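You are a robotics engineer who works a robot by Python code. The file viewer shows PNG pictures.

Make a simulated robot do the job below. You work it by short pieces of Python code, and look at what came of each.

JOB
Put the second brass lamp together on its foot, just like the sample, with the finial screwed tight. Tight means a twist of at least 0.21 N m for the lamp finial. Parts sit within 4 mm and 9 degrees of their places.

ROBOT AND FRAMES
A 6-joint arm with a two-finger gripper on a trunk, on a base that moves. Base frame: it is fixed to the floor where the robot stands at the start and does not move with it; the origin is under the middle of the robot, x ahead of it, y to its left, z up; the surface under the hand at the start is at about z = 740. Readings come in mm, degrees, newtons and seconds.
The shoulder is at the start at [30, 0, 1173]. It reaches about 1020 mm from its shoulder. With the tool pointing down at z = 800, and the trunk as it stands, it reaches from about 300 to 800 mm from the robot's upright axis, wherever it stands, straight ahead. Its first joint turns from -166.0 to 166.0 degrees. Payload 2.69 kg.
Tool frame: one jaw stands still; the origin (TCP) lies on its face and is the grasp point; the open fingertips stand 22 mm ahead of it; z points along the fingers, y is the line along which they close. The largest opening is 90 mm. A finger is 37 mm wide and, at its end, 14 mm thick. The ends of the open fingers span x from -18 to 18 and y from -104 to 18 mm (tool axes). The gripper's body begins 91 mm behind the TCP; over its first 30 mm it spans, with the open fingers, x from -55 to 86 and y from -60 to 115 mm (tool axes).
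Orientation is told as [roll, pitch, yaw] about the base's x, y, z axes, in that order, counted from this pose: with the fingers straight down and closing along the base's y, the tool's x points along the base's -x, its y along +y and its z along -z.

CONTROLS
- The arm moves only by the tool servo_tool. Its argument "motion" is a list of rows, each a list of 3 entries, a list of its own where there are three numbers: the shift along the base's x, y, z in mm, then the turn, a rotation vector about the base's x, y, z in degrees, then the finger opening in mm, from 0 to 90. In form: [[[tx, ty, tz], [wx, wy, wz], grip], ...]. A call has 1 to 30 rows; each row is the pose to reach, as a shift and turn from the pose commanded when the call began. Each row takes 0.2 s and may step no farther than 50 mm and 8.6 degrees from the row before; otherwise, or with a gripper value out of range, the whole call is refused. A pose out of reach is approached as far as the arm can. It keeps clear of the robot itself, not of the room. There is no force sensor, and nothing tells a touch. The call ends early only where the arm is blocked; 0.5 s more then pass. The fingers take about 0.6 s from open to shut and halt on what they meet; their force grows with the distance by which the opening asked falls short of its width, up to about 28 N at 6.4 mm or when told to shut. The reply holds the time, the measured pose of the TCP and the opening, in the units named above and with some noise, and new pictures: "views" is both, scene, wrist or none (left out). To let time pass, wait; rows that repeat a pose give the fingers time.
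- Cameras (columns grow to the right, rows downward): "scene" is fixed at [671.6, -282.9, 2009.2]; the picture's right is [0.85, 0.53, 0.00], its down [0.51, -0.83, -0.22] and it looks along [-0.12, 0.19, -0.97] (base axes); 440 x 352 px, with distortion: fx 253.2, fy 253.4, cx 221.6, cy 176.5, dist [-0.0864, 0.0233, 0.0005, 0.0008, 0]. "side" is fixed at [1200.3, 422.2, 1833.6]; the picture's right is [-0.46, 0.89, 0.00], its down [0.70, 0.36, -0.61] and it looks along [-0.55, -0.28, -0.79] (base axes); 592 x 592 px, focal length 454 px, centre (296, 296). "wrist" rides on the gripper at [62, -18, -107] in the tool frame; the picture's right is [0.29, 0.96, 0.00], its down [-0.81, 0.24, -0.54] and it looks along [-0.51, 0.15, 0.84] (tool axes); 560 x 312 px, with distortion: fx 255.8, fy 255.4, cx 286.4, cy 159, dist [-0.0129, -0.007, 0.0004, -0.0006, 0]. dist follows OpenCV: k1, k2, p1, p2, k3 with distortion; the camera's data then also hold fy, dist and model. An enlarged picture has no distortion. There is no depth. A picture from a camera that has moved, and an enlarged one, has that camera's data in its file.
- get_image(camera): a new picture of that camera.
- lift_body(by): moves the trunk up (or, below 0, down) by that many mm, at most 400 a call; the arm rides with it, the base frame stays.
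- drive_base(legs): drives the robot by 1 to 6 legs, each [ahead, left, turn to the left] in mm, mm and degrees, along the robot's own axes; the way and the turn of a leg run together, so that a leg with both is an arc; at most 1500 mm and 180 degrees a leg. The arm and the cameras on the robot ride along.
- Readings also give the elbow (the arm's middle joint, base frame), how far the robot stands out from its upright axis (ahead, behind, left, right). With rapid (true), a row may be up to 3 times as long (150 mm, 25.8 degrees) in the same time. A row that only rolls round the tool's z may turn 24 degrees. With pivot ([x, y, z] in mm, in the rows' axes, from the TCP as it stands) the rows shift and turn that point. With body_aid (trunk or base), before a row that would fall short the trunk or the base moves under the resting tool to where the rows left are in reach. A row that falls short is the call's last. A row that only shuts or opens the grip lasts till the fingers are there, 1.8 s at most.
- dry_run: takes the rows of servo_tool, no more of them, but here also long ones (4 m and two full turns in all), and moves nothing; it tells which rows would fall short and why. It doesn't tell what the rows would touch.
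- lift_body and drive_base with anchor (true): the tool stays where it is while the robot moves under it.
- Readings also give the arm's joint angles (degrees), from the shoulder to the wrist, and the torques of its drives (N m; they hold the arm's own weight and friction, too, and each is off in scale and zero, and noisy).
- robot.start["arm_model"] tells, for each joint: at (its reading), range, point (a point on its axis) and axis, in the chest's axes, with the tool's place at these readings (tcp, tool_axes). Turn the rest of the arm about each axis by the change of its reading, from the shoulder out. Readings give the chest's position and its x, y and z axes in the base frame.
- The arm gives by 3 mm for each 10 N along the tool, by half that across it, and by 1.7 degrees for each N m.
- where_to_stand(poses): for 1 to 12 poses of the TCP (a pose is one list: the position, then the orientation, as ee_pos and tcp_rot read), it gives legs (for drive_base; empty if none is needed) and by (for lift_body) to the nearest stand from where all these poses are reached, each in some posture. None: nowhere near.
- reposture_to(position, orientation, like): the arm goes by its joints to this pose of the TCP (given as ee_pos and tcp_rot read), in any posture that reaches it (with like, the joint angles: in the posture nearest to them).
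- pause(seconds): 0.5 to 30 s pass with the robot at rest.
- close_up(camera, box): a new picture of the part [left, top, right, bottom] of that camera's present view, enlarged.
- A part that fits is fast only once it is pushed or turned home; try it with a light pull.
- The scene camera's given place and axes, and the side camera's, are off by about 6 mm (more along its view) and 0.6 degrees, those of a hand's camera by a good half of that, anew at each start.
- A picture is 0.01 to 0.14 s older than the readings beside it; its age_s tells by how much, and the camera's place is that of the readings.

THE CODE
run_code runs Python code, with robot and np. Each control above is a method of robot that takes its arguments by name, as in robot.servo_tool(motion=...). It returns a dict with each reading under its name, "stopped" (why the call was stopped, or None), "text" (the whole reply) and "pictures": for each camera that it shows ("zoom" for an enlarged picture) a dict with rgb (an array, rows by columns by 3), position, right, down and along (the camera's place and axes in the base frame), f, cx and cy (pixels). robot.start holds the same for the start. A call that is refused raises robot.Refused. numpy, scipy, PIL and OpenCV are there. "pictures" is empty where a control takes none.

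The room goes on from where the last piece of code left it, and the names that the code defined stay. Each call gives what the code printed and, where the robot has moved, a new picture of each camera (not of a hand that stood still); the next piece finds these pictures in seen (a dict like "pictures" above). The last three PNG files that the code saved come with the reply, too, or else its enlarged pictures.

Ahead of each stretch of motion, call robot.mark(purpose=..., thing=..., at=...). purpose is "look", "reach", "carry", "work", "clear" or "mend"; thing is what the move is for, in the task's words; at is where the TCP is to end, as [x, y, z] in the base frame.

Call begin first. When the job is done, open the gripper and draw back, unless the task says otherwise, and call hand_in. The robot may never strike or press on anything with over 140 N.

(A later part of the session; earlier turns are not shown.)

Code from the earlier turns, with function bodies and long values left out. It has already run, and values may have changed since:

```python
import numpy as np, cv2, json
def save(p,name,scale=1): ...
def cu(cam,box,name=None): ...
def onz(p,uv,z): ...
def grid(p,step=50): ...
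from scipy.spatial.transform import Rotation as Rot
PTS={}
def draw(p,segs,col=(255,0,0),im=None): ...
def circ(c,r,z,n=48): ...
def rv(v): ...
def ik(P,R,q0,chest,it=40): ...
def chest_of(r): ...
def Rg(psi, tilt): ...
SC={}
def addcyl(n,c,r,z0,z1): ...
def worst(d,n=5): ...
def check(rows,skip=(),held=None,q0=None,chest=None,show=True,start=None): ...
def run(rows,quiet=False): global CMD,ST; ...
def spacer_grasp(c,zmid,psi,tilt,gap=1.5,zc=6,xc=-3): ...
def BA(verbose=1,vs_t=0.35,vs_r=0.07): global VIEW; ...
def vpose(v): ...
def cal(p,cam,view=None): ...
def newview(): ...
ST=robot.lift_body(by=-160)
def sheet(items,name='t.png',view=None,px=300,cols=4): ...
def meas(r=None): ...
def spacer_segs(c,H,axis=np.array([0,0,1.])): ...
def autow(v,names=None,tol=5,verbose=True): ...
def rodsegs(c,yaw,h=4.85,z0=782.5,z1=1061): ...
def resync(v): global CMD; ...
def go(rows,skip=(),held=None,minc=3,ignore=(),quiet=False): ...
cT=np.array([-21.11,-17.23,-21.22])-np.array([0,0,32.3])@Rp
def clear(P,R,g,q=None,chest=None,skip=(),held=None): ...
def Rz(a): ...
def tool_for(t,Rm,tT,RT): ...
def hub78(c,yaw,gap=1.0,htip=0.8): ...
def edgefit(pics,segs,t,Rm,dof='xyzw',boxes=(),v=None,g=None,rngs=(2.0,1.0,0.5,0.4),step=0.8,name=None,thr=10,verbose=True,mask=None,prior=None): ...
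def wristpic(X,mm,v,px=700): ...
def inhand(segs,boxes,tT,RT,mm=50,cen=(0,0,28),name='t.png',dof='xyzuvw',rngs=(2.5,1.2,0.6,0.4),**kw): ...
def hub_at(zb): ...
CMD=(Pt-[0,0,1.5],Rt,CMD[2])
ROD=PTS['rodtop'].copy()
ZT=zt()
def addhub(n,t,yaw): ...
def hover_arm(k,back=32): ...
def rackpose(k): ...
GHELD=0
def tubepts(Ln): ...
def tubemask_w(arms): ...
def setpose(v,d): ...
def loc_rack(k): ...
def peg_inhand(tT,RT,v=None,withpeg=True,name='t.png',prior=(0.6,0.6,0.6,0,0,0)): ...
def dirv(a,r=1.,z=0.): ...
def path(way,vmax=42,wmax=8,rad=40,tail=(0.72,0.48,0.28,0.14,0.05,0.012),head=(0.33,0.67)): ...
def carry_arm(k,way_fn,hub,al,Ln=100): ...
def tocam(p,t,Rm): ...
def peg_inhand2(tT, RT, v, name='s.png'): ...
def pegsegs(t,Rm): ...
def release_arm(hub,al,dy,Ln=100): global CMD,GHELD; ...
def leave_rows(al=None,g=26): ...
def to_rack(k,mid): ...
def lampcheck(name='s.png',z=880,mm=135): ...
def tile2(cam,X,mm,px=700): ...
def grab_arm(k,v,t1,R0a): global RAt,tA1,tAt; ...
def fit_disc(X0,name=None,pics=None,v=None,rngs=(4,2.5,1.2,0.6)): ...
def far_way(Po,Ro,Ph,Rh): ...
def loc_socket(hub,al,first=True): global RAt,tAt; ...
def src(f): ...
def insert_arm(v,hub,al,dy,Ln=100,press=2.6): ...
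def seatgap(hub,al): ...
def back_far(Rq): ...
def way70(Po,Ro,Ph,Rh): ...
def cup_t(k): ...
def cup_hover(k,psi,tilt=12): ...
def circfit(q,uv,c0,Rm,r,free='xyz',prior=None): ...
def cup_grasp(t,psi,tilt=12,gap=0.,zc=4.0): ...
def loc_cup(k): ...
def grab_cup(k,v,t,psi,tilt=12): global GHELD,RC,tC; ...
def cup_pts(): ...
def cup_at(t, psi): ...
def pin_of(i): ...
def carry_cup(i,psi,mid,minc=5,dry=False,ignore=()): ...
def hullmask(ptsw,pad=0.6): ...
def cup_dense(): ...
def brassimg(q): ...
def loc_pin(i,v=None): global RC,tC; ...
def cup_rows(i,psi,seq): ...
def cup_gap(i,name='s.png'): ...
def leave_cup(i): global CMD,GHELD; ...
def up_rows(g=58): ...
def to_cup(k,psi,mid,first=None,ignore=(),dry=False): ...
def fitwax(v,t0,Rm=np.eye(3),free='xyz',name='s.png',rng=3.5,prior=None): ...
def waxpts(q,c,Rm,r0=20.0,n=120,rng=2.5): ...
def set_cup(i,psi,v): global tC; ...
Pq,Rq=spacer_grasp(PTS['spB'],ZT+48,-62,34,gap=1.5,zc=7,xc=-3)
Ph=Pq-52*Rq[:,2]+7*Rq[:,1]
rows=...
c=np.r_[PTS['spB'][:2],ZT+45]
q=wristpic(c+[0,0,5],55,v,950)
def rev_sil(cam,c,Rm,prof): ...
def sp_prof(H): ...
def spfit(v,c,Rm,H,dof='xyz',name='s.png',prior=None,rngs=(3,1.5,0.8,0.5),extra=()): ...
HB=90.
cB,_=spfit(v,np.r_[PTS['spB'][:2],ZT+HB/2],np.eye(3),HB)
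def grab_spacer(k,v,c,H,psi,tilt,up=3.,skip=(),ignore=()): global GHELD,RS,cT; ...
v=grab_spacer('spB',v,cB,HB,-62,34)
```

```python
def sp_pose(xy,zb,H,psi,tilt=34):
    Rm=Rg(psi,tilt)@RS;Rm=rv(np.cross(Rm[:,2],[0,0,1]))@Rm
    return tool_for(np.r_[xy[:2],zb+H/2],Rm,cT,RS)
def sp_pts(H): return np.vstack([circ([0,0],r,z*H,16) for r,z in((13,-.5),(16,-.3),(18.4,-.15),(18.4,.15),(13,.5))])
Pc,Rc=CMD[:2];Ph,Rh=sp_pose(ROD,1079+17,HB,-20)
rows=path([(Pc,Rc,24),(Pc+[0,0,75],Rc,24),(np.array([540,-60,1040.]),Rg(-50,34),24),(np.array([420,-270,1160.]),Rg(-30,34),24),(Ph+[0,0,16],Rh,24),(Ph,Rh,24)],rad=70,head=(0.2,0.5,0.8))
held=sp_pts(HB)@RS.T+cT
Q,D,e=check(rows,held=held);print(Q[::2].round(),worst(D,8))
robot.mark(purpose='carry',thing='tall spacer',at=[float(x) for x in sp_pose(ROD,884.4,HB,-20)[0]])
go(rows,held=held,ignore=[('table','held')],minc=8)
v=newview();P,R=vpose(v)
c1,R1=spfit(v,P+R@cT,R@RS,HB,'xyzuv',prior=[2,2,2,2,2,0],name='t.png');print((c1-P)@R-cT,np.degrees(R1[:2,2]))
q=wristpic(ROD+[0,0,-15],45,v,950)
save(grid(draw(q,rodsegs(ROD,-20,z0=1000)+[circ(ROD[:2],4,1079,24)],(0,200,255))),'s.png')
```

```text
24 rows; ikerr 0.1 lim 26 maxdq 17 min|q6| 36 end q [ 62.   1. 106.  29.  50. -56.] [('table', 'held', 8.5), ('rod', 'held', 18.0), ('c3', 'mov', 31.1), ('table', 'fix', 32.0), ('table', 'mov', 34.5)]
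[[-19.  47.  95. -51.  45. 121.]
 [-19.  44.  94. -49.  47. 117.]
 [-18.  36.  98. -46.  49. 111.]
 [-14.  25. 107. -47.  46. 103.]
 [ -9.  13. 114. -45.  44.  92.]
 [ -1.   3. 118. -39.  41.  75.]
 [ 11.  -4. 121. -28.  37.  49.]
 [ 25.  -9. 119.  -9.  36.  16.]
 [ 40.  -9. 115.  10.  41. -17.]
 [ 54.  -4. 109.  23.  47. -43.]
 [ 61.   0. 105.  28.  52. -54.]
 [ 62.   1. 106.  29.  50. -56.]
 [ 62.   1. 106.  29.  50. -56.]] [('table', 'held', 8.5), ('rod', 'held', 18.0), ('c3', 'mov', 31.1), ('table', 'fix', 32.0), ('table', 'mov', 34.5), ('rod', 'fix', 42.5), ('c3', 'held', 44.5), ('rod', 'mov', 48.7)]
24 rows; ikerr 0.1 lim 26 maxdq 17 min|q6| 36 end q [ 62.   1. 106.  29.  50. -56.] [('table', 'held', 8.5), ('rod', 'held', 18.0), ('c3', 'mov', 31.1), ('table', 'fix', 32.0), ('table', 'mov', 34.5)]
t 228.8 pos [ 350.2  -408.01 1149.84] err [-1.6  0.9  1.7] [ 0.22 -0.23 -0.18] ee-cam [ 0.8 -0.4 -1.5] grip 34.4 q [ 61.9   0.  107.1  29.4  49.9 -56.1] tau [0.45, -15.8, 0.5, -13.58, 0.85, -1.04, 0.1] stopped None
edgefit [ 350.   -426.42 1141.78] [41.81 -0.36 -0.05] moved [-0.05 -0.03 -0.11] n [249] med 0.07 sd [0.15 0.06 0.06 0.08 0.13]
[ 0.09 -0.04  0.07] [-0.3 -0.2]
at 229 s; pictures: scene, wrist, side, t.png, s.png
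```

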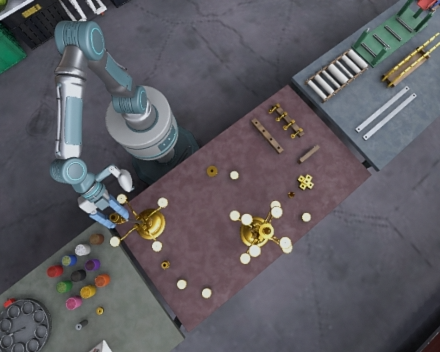

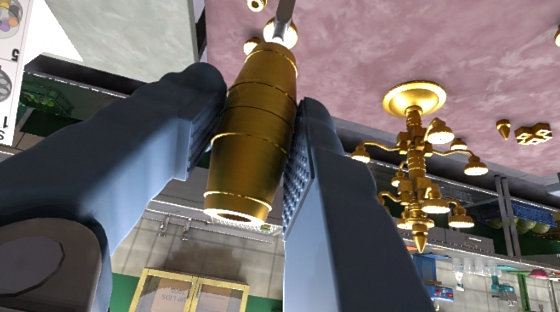

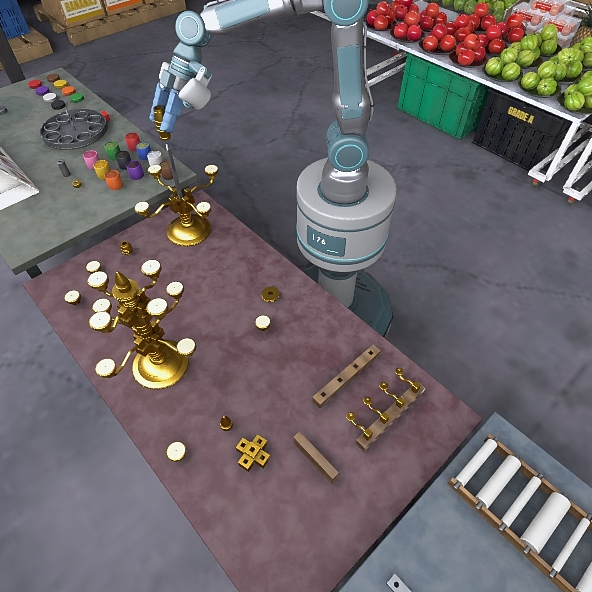

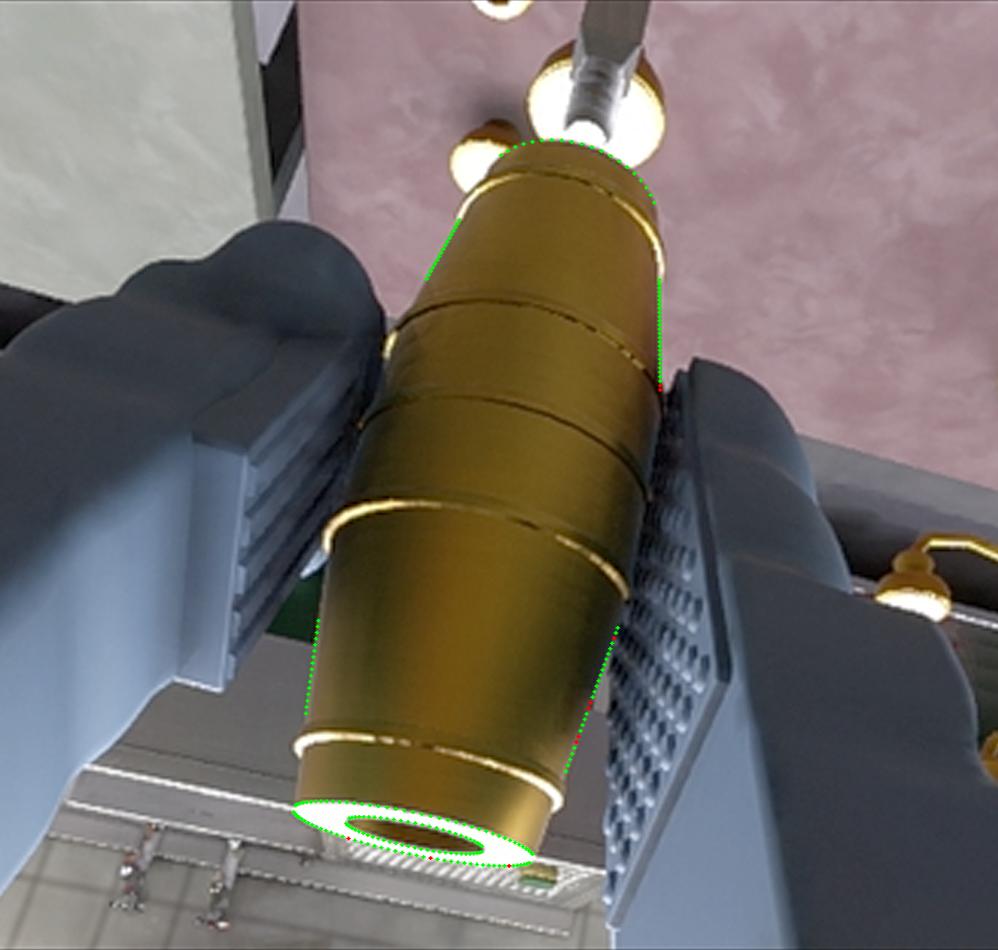

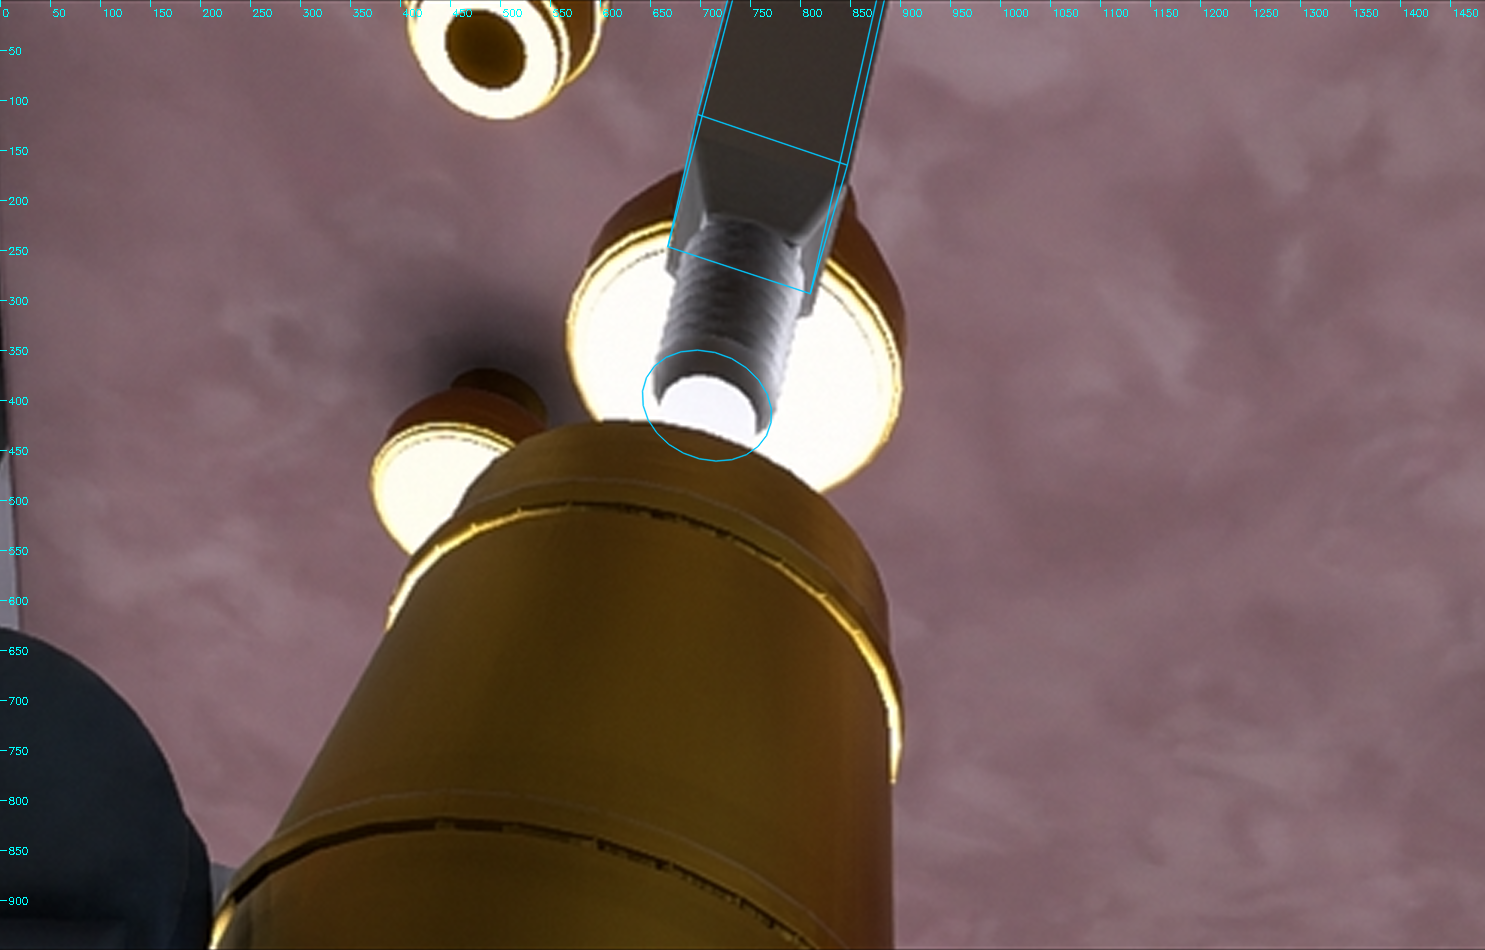

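```python
cT,RS=(c1-P)@R,R.T@R1
def rodsil(cam,xy,z0,z1,h=4.95):
    o=np.array(cam)[:2]-xy[:2];cs=[(Rz(-20)@[a*h,b*h,0])[:2] for a in(-1,1) for b in(-1,1)]
    an=[np.cross(o,c-o)/np.dot(-o,c-o) for c in cs];return [np.array([np.r_[cs[i],z0],np.r_[cs[i],z1]]) for i in(np.argmin(an),np.argmax(an))]
def studsil(cam,xy,z0=1068,z1=1077,r=3.85):
    o=np.array(cam)[:2]-xy[:2];n=np.array([-o[1],o[0]])/np.linalg.norm(o);return [np.array([np.r_[s*r*n,z0],np.r_[s*r*n,z1]]) for s in(-1,1)]
qs=tile2('side',np.r_[ROD[:2],1095],62,1000)
segs=rodsil(qs['position'],ROD,1025,1060)+studsil(qs['position'],ROD)
tr,_=edgefit([qs],segs,np.r_[ROD[:2],0],np.eye(3),'xy',(),None,rngs=(2.5,1.5,0.8),step=0.7,thr=4,name='t.png',prior=[1,1,0,0,0,0])
rt=np.array(qs['right']);rt[2]=0
sil=rev_sil(qs['position'],c1,R1,sp_prof(HB)[:1])
ts_,_=edgefit([qs],sil,c1,R1,'xy',(),None,rngs=(3,1.5,0.8),step=0.7,thr=4,name='s.png',prior=[1,1,0,0,0,0])
nrm=np.cross([0,0,1],np.r_[ROD[:2],0]-np.r_[qs['position'][:2],0]);nrm/=np.linalg.norm(nrm)
print('n',nrm,'rod',(tr-np.r_[ROD[:2],0])@nrm,'spacer',(ts_-c1)@nrm)
cb=c1-R1[:,2]*HB/2;Xw=onz(q,(708,419),1079);print('wrist: rod tip',Xw,'bottom-tip',cb-Xw,'across side view',(cb-Xw)@nrm,'side says',(cb+(ts_-c1)-np.r_[tr[:2],0])@nrm)
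```

```text
edgefit [ 351.38 -427.25    0.  ] [0. 0. 0.] moved [ 0.07 -0.17  0.  ] n [114] med 0.11 sd [0.39 0.39]
edgefit [ 349.4  -426.49 1141.78] [41.81 -0.36 -0.05] moved [-0.6  -0.06  0.  ] n [49] med 0.09 sd [0.29 0.33]
n [ 0.71 -0.7   0.  ] rod 0.16519231411501098 spacer -0.381783432377731
wrist: rod tip [ 352.23 -427.12 1079.  ] bottom-tip [-1.99  0.85 17.78] across side view -2.012745880652344 side says -1.8864590010427118
at 229 s; pictures: t.png, s.png
```

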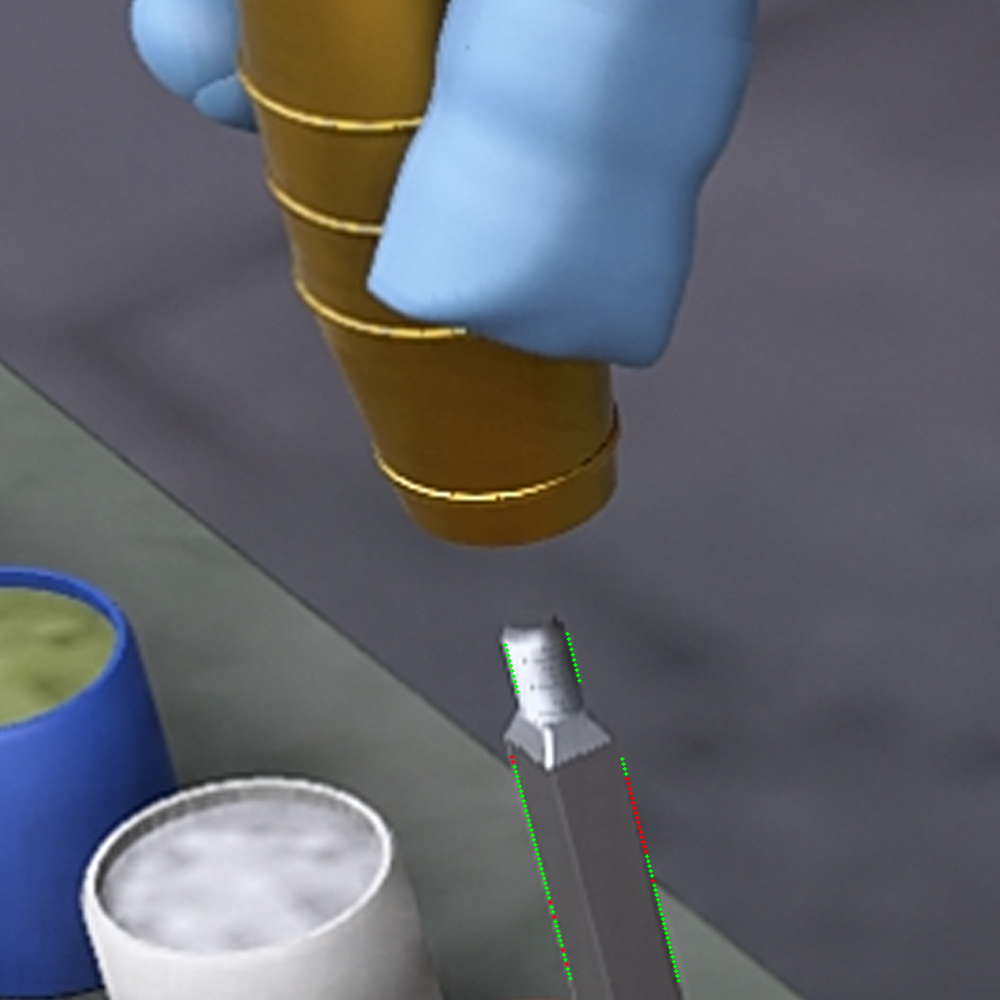

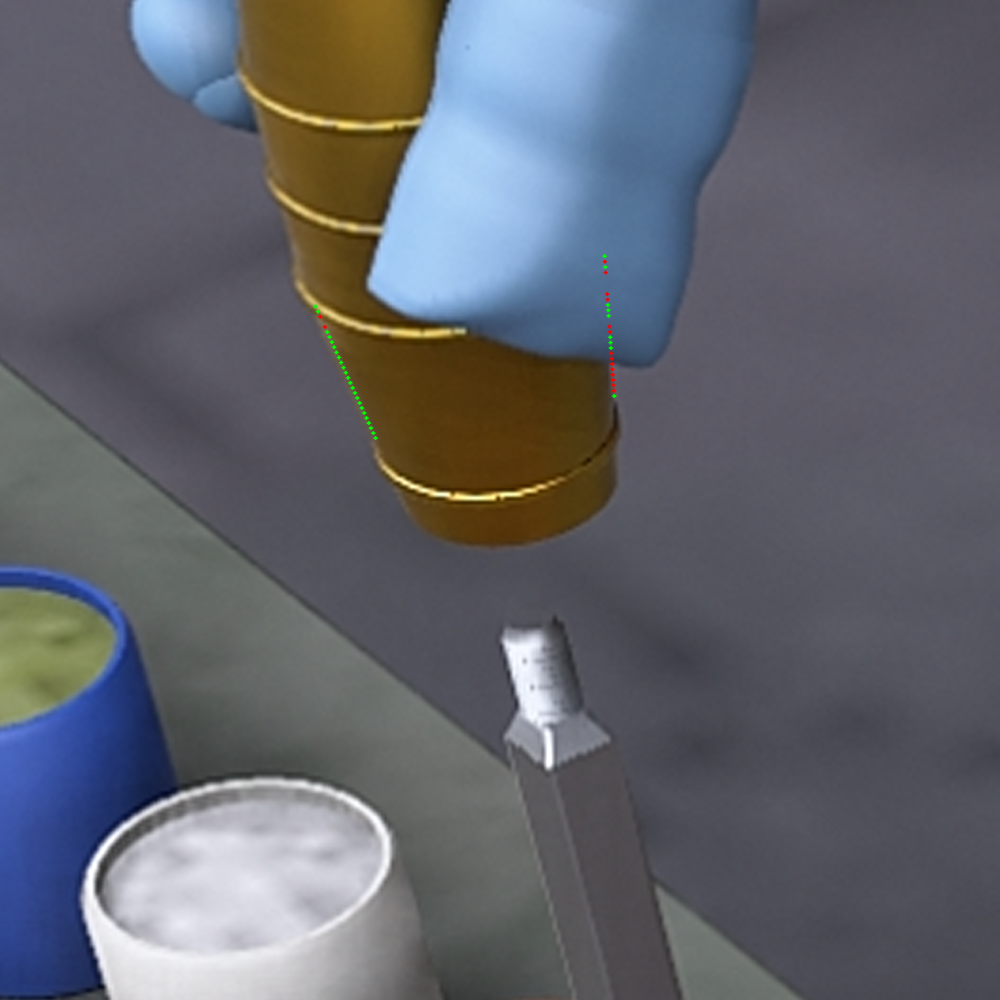

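```python
setpose(v,np.r_[Xw[:2]-ROD[:2],0]);resync(v)
def thread_rows(H,psi,zseat,g=24,press=1.5):
    cb=CMD[0]+CMD[1]@(cT-RS[:,2]*H/2);o=cb-np.r_[ROD[:2],cb[2]];z0=cb[2]
    zs=[(z0-2,.55),(z0-6,.15),(1083,0),(1076,0),(1069,0),(1063,0),(1057,0),(1049,0)]
    n=max(0,int(np.ceil((1049-zseat-22)/15)));zs+=[(z,0) for z in np.linspace(1049,zseat+22,n+1)[1:]]
    zs+=[(zseat+d,0) for d in(12,5.5,1.5,-press*.6,-press) if zseat+d<zs[-1][0]-1]
    return [(*sp_pose(ROD+f*o,z,H,psi),g) for z,f in zs]
rows=thread_rows(HB,-20,884.4)
Q,D,e=check(rows);print(Q[::3].round(),worst(D,6))
robot.mark(purpose='work',thing='tall spacer',at=[float(x) for x in sp_pose(ROD,884.4,HB,-20)[0]])
run(rows[:9])
v=newview();P,R=vpose(v);c1,R1=spfit(v,P+R@cT,R@RS,HB,'xyzuv',prior=[2,2,2,2,2,0],name='t.png');print((c1-P)@R-cT,np.degrees(R1[:2,2]),c1-R1[:,2]*HB/2)
```

```text
23 rows; ikerr 0.1 lim 22 maxdq 4 min|q6| 25 end q [ 62.  15. 125.  60.  25. -94.] [('A100_70.blk', 'fix', 8.2), ('A100_-110.blk', 'mov', 11.0), ('rod', 'fix', 12.4), ('rod', 'palm', 12.9), ('rod', 'mov', 14.0)]
[[ 62.   0. 107.  29.  50. -56.]
 [ 62.   1. 108.  30.  48. -57.]
 [ 62.   2. 110.  31.  46. -59.]
 [ 62.   3. 113.  34.  42. -63.]
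 [ 62.   6. 117.  38.  37. -69.]
 [ 62.   9. 121.  45.  32. -77.]
 [ 62.  13. 124.  54.  27. -87.]
 [ 62.  15. 125.  59.  25. -93.]] [('A100_70.blk', 'fix', 8.2), ('A100_-110.blk', 'mov', 11.0), ('rod', 'fix', 12.4), ('rod', 'palm', 12.9), ('rod', 'mov', 14.0), ('A160.blk', 'fix', 17.0)]
t 231.0 pos [ 352.01 -410.59 1087.39] err [ 0.1 -1.7  0.4] [0.11 0.08 0.25] ee-cam [ 0.1 -0.1  0.4] grip 34.4 q [ 61.7   2.8 113.5  33.7  42.3 -63. ] tau [1.36, -16.24, 0.79, -13.75, 0.5, -0.81, 0.21] stopped None
edgefit [ 351.44 -428.84 1080.37] [42.24 -0.01  0.09] moved [-0.12  0.04  0.03] n [249] med 0.07 sd [0.15 0.06 0.05 0.08 0.1 ]
[ 0.09 -0.   -0.09] [ 0.06 -0.07] [ 351.39 -428.79 1035.37]
at 231 s; pictures: scene, wrist, side, t.png
```

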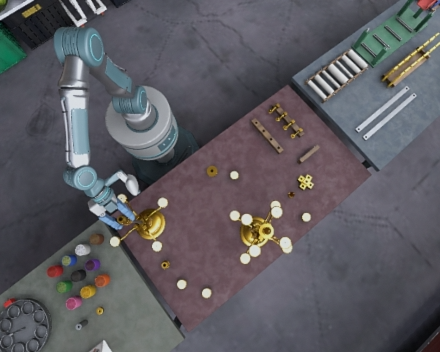

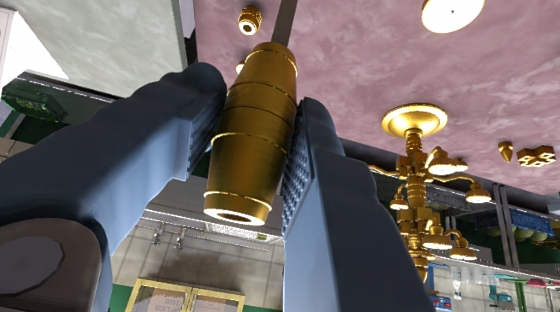

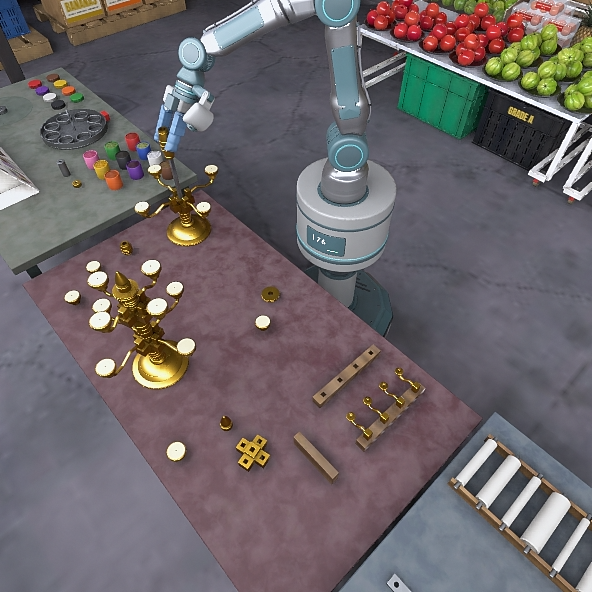

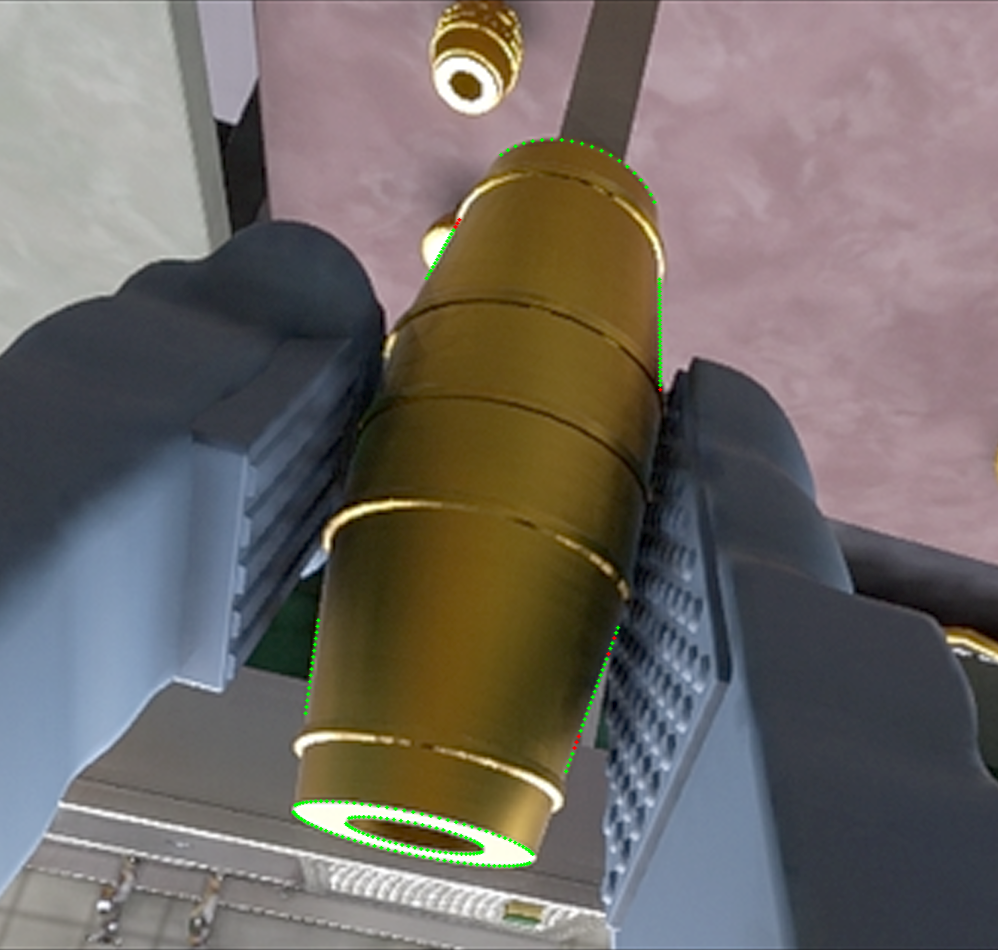

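```python
cb=c1-R1[:,2]*HB/2;q=wristpic(cb-[0,0,20],25,v,600)
tr,_=edgefit([q],rodsil(q['position'],ROD,cb[2]-50,cb[2]-18),np.r_[ROD[:2],0],np.eye(3),'xy',(),None,rngs=(2.5,1.5,0.8),step=0.7,thr=4,prior=[1,1,0,0,0,0]);lat=(cb-tr)@Rz(-20)[:,1];print('spacer - rod, sideways %.2f'%lat)
if abs(lat)<0.6:
    run(rows[9:])
    v=newview();P,R=vpose(v);c1,R1=spfit(v,P+R@cT,R@RS,HB,'xyzuv',prior=[2,2,2,2,2,0],name='t.png');print((c1-P)@R-cT,np.degrees(R1[:2,2]),c1-R1[:,2]*HB/2)
    q=tile2('side',np.r_[ROD[:2],900],50,800);save(q['rgb'],'s.png')
```

```text
edgefit [ 351.23 -427.82    0.  ] [0. 0. 0.] moved [-0.08 -0.74  0.  ] n [76] med 0.02 sd [0.38 0.13]
spacer - rod, sideways -0.85
at 231 s; pictures: 810_zoom.png
```

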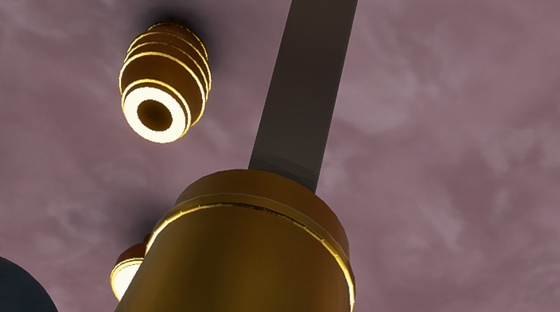

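```python
dd=0.9*Rz(-20)[:,1]
rows2=[(p+dd*min(1,(j+1)/1.5),r,g) for j,(p,r,g) in enumerate(rows[9:])]
run(rows2)
v=newview();P,R=vpose(v);c1,R1=spfit(v,P+R@cT,R@RS,HB,'xyzuv',prior=[2,2,2,2,2,0],name='t.png');print((c1-P)@R-cT,np.degrees(R1[:2,2]),c1-R1[:,2]*HB/2)
q=tile2('side',np.r_[ROD[:2],900],50,800);save(q['rgb'],'s.png')
```

```text
t 233.9 pos [ 353.19 -410.94  937.33] err [ 1.  -2.9  2.2] [-0.04  0.09  0.19] ee-cam [ 1.   2.5 -1.1] grip 34.4 q [ 61.4  14.5 125.3  59.6  25.3 -93.5] tau [0.43, -17.35, 0.47, -8.23, 0.12, 0.16, 0.17] stopped None
edgefit [ 353.17 -427.91  929.6 ] [42.18 -0.16 -0.29] moved [-0.01  0.01  0.05] n [244] med 0.06 sd [0.12 0.06 0.05 0.09 0.14]
[-0.01  0.01 -0.05] [-0.32  0.11] [ 353.41 -428.    884.6 ]
at 234 s; pictures: scene, wrist, side, t.png, s.png
```

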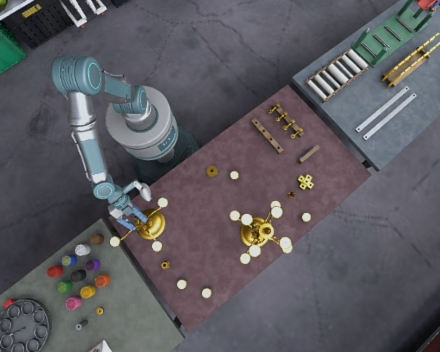

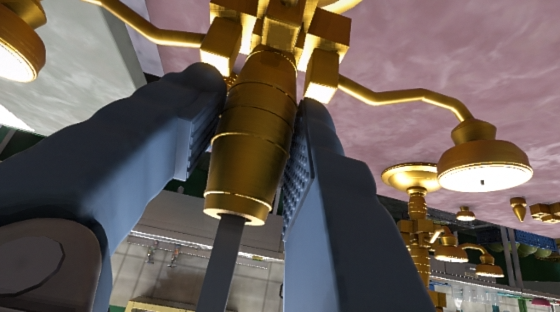

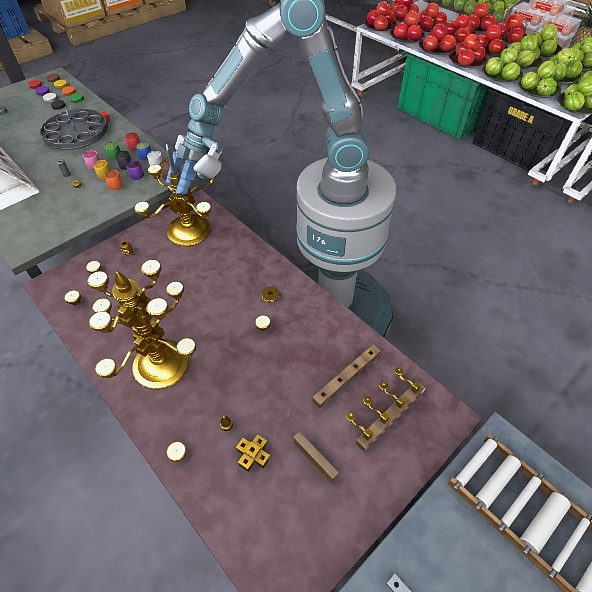

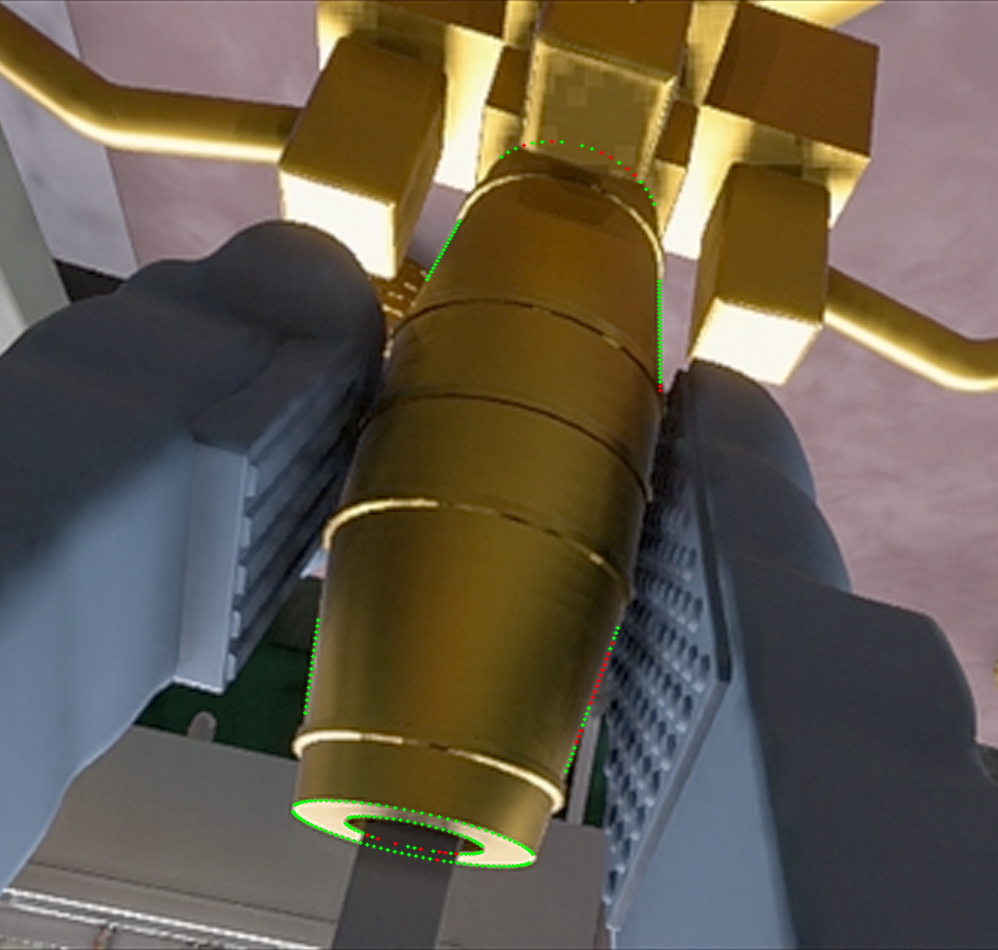

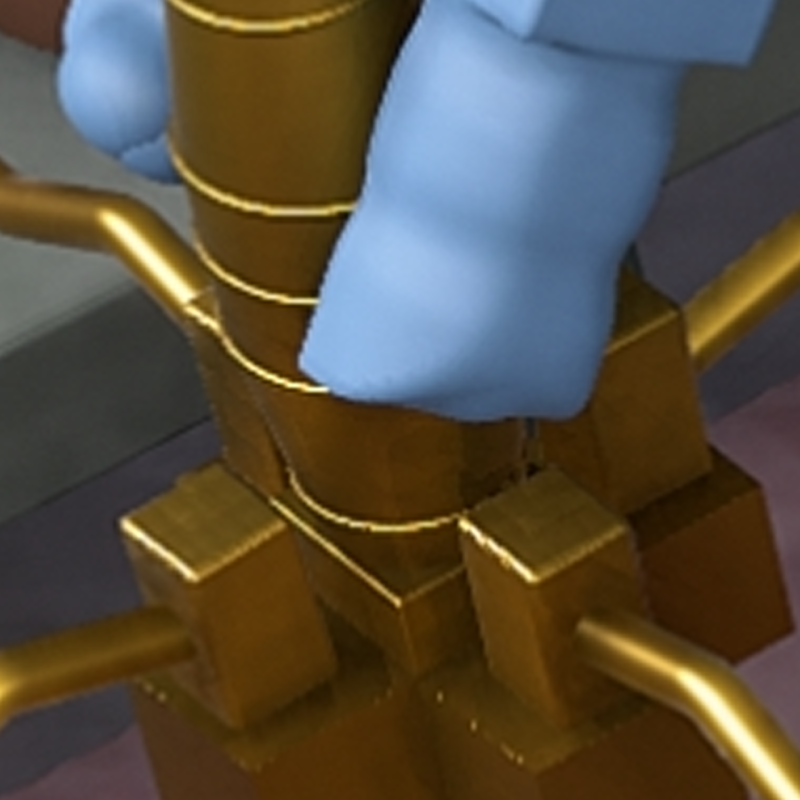

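```python
print(ST['text'][:1500]);print(SC['table'])
print(chest_of(ST))
qa=cal(cu('side',[270,130,420,360]),'side');qb=cal(cu('scene',[80,70,230,190]),'scene')
def ringz(r,z): return circ([0,0],r,z,64)
def D_(q,s):
    r=draw(q,s,(0,200,255));return np.asarray(r['rgb'] if isinstance(r,dict) else r)
save(D_(qa,[ringz(170,900),ringz(170,740),ringz(170,650)]),'s.png');save(D_(qb,[ringz(170,900),ringz(170,740)]),'t.png')
```

```text
time_s: 233.9
ee_pos: [354.2, -408.4, 936.2]
tcp_rot: [-0.1, -33.9, -19.8]
gripper_width: 34.4
joint angles: [61.4, 14.5, 0.0, 125.3, 59.6, 25.3, -93.5]
joint torques: [0.43, -17.35, 0.47, -8.23, 0.12, 0.16, 0.17]
elbow: [97.3, -123.5, 1399.9]
joints allow a turn about the tool's z of: [260.0, -80.0]
trunk travel left (down, up): [-82.0, 458.0]
robot x, y, heading: [-1.1, -0.4, 0.2]
stands out: [394.0, 270.0, 270.0, 466.0]
chest position: [1.4, -1.6, 1012.9]
chest axes: [[1.0, 0.0, -0.0014], [0.0, 1.0, 0.0018], [0.0014, -0.0018, 1.0]]
('b', array([680., -70.]), np.float64(-0.3612831551628262), 345, 620, 600, np.float64(739.6844044072475))
(array([   1.4,   -1.6, 1012.9]), array([[ 1.,  0.,  0.],
       [ 0.,  1., -0.],
       [-0.,  0.,  1.]]))
at 234 s; pictures: s.png, t.png
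```

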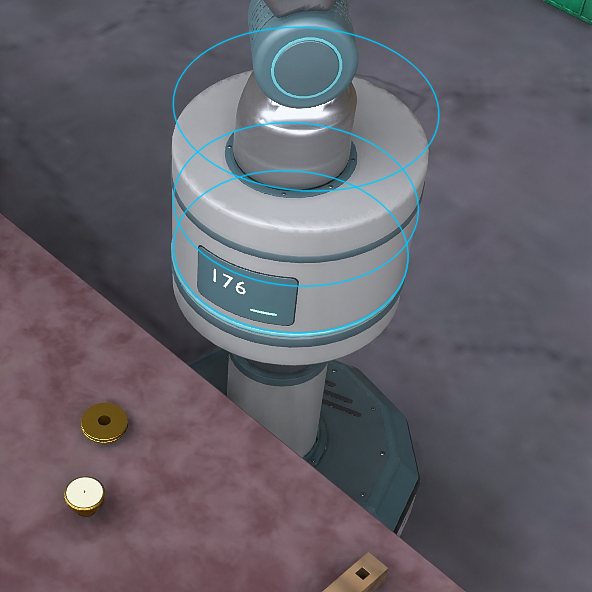

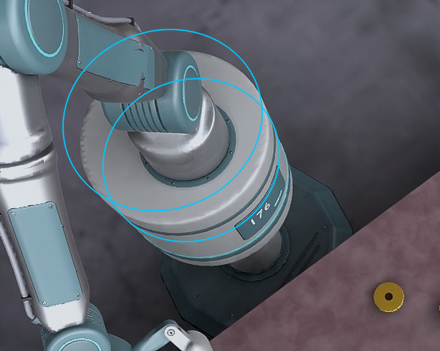

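```python
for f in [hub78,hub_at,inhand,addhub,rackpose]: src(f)
eu,ew=dirv(-20.7,1),dirv(69.3,1)
def az(p,b): return np.degrees(np.arctan2(p[1]-b[1],p[0]-b[0]))
def solve(P,R,b):
    ch=(np.array([b[0]+1.4,b[1]-1.6,1012.9]),np.eye(3));best=None
    a=az(P,b);psi=np.degrees(np.arctan2(-R[0,1],R[1,1]));d=(psi-a+180)%360-180
    for q0 in ([-a,45,80,0,55,-d],[-a,30,100,np.sign(d)*40,40,-d]):
        q_,e=ik(P,R,np.array(q0,float),ch)[:2]
        if best is None or e<best[1]-0.1: best=(q_,e)
    return best
for u_,w_ in ((115,60),(115,100),(115,140)):
    b=u_*eu+w_*ew;print('base',b[:2].round())
    T=[('hub2 -5',hub78(np.r_[PTS['hub2'][:2],ZT],-5,gap=.2,htip=.2)),('hub2 85',hub78(np.r_[PTS['hub2'][:2],ZT],85,gap=.2,htip=.2)),('fin',(np.r_[PTS['fin'][:2],ZT+60],Rg(0,0)))]
    T+=[(k+' %d'%tl,cup_grasp(cup_t(k)+[0,0,60],az(PTS[k],b),tl)) for k,tl in(('c5',25),('c6',25),('c6',30),('c7',20))]
    T+=[(k,hover_arm(k)[:2]) for k in('s1','s4')]+[('cap',(np.r_[PTS['cap'][:2],ZT+22],Rg(-20,0)))]
    for n,(P,R) in [(n,x[:2]) for n,x in T]:
        q_,e=solve(P,R,b);print('  ',n,np.round(q_),'%.1f'%e)
```

```text
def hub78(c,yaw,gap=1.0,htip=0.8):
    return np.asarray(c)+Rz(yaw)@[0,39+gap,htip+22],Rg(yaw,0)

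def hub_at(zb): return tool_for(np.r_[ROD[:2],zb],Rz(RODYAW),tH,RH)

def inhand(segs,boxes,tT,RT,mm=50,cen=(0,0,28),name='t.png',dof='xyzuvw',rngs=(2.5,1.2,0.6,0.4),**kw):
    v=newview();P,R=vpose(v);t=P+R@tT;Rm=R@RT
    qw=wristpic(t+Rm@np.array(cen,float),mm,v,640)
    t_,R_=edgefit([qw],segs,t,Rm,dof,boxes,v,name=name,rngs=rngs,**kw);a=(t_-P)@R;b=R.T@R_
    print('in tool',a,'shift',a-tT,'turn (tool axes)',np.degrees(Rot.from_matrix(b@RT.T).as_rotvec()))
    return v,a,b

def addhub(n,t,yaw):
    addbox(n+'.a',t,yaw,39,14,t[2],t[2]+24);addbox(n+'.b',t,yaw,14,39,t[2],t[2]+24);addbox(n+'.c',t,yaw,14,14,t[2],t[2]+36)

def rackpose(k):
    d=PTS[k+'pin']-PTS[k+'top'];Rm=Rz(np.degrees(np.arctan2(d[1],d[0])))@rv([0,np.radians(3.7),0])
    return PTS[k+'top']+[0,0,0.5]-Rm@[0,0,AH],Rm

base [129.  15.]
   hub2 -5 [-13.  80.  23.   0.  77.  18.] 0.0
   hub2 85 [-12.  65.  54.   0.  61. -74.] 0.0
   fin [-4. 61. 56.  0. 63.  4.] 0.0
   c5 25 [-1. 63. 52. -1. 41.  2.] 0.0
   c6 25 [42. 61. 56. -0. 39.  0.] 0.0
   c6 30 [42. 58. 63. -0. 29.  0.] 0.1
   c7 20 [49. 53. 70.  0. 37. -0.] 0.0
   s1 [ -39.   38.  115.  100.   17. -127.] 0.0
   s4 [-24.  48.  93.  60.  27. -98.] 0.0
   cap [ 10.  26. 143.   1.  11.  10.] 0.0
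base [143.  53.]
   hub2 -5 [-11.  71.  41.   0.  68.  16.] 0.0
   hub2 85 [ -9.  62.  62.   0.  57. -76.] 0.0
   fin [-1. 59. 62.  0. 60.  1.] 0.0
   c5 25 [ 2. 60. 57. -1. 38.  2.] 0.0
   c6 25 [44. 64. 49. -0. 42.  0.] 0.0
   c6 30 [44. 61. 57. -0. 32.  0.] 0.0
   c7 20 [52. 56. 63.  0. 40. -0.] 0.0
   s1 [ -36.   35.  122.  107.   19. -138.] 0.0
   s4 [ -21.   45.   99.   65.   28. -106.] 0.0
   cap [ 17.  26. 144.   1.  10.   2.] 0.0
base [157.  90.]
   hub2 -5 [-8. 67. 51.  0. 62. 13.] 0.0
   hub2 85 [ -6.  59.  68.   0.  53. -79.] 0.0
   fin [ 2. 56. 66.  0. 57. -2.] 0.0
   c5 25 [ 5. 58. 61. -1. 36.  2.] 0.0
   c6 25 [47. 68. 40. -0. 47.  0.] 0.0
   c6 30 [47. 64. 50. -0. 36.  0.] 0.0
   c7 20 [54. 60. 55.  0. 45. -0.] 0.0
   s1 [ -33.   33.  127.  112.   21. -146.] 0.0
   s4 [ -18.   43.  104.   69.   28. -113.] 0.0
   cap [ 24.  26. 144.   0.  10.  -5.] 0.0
at 234 s; pictures: none, as the robot has not moved
```

```python
addcyl('spBon',ROD[:2],18.4,884.4,974.6)
Pc,Rc=CMD[:2];ey,ez=Rc[:,1],Rc[:,2]
robot.mark(purpose='clear',thing='tall spacer',at=[float(x) for x in Pc-62*ez])
run([(Pc,Rc,46)],quiet=True);GHELD=0;CMD=(CMD[0]+[0,0,0.5],CMD[1],CMD[2]);Pc=CMD[0]
SHIFT=np.array([138,42,0.])
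Pe=np.array([665,90,905.])
rows=path([CMD,(Pc+3*ey-10*ez,Rc,48),(Pc+5*ey-75*ez,Rc,52),(np.array([345,-255,1020.]),Rg(-5,24),60),(np.array([520,-30,970.]),Rg(48,8),80),(Pe,Rg(85,0),90)],rad=55,head=(0.15,0.45,0.75))
Q,D,e=check(rows);print(Q[::2].round(),worst(D,8))
for f in np.linspace(0,1,5): print(worst(clear(Pe+f*SHIFT,Rg(85,0),90),2))
```

```text
23 rows; ikerr 0.1 lim 17 maxdq 7 min|q6| 25 end q [ -8.  41.  78.   0.  60. -77.] [('spBon', 'fix', 1.6), ('spBon', 'mov', 8.7), ('A100_70.blk', 'fix', 14.1), ('rod', 'fix', 15.0), ('rod', 'palm', 16.2)]
[[ 61.  15. 125.  60.  25. -94.]
 [ 62.  12. 126.  56.  27. -90.]
 [ 63.   3. 128.  44.  33. -79.]
 [ 53.  -3. 130.  31.  37. -67.]
 [ 41.  -4. 130.  22.  40. -60.]
 [ 28.   1. 126.  17.  41. -58.]
 [ 16.   8. 120.  12.  44. -58.]
 [  6.  16. 110.   8.  49. -61.]
 [ -1.  26.  99.   5.  53. -67.]
 [ -6.  36.  86.   2.  57. -73.]
 [ -7.  40.  80.   0.  60. -76.]
 [ -8.  41.  79.   0.  60. -77.]] [('spBon', 'fix', 1.6), ('spBon', 'mov', 8.7), ('A100_70.blk', 'fix', 14.1), ('rod', 'fix', 15.0), ('rod', 'palm', 16.2), ('A100_-110.blk', 'mov', 18.8), ('rod', 'mov', 18.8), ('A160.blk', 'fix', 20.0)]
[('sample.L2', 'mov', 106.7), ('sample.L2', 'cam', 119.3)]
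[('sample.L2', 'cam', 101.8), ('sample.L2', 'mov', 110.6)]
[('sample.L2', 'cam', 93.0), ('sample.U2', 'cam', 110.1)]
[('sample.L2', 'cam', 94.2), ('fin', 'mov', 108.0)]
[('sample.L2', 'cam', 103.8), ('fin', 'mov', 110.3)]
at 235 s; pictures: scene, wrist, side
```

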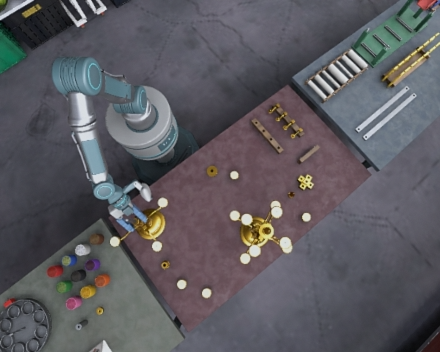

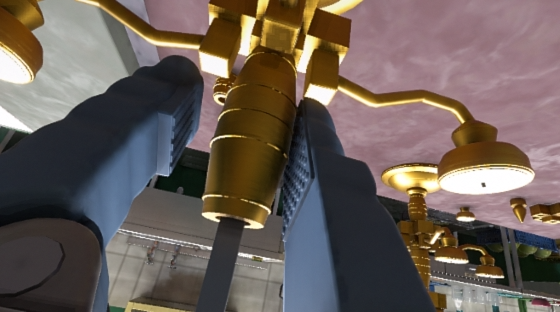

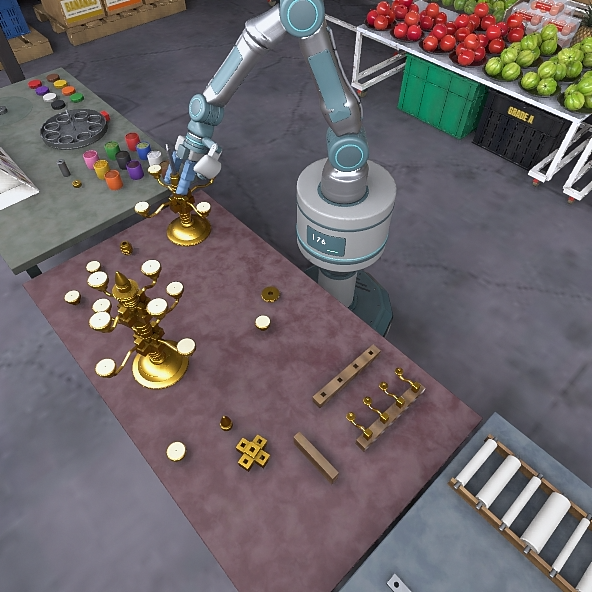

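```python
Pq,Rq=hub78(np.r_[PTS['hub2'][:2],ZT],85,gap=.2,htip=.2)
robot.mark(purpose='reach',thing='upper hub',at=[float(x) for x in Pq])
go(rows,ignore=[('spBon','fix')],minc=6)
v0=newview();print(vpose(v0)[0]-CMD[0],ST['robot x, y, heading'] if 'robot x, y, heading' in ST else list(ST.keys()))
sheet([('side','T_led',25),('scene','T_led',25),('side','T_r1',25),('scene','T_r1',25),('side','T_s1',25),('scene','T_s1',25)],'s.png',view=v0,cols=3)
```

```text
23 rows; ikerr 0.1 lim 17 maxdq 7 min|q6| 25 end q [ -8.  41.  78.   0.  60. -77.] [('spBon', 'fix', 1.6), ('spBon', 'mov', 8.7), ('A100_70.blk', 'fix', 14.1), ('rod', 'fix', 15.0), ('rod', 'palm', 16.2)]
t 240.4 pos [666.67  89.79 904.52] err [ 1.7 -0.2 -0.5] [ 0.21 -0.06  0.27] ee-cam [-0.5 -1.1 -1.3] grip 87.6 q [ -7.9  40.5  79.5   0.2  59.7 -77.5] tau [0.75, -27.84, 0.04, -10.15, -0.16, -0.17, 0.13] stopped None
[ 1.44 -0.76 -1.14] [-1.1, -0.4, 0.2]
at 240 s; pictures: scene, wrist, side, s.png
```

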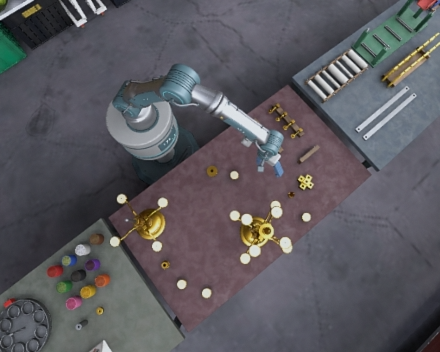

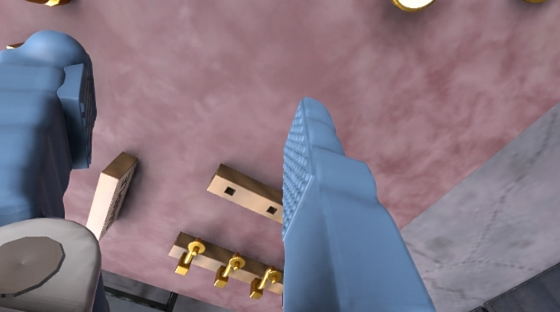

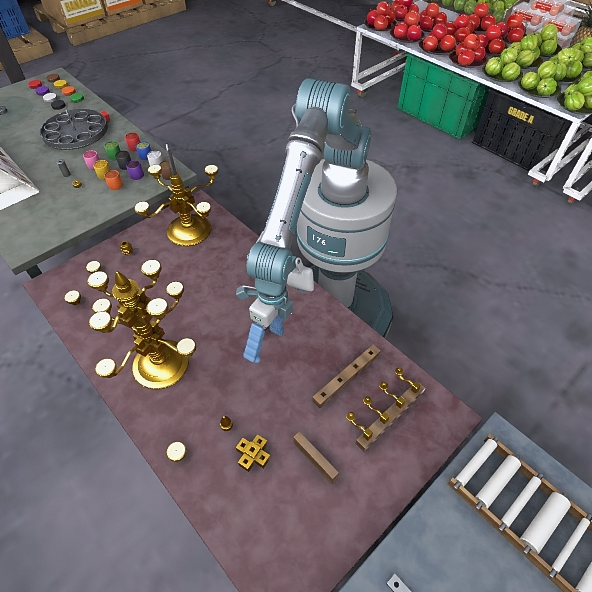

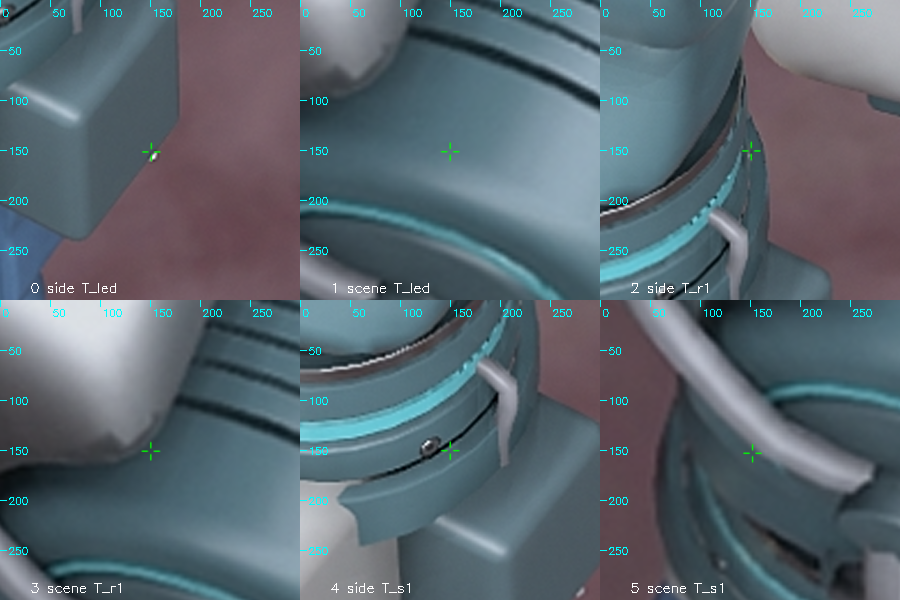

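```python
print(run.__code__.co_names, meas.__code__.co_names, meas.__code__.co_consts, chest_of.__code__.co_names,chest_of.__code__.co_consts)
B0=np.array(ST['robot x, y, heading']);Pv0,Rv0=vpose(v0)
r_=robot.drive_base(legs=[[138,42,0]])
print(r_['text'][:900]);ST={k:x for k,x in r_.items() if k!='pictures'}
B1=np.array(ST['robot x, y, heading']);v=newview();P,R=vpose(v);print(B1-B0,P-Pv0,np.degrees(Rot.from_matrix(R@Rv0.T).as_rotvec()))
sheet([('side','T_led',25),('wrist','s4top',25),('wrist','s4pin',25),('wrist','hub2',40)],'s.png',view=v,cols=4)
```

```text
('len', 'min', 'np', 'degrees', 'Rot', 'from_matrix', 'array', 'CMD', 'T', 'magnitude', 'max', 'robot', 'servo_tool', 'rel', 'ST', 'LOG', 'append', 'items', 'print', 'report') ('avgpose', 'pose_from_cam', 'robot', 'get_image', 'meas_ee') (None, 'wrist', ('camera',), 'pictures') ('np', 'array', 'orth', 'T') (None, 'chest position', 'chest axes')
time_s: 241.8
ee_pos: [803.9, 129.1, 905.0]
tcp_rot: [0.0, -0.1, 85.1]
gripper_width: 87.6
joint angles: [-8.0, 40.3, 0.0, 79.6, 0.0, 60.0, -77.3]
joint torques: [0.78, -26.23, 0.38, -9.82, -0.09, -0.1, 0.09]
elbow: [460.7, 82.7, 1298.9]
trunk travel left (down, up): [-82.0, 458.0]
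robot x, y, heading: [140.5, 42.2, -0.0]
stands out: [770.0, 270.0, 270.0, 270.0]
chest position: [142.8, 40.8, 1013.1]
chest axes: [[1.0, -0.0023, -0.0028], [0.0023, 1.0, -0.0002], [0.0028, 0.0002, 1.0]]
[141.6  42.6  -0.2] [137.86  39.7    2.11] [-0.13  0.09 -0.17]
at 242 s; pictures: scene, wrist, side, s.png
```

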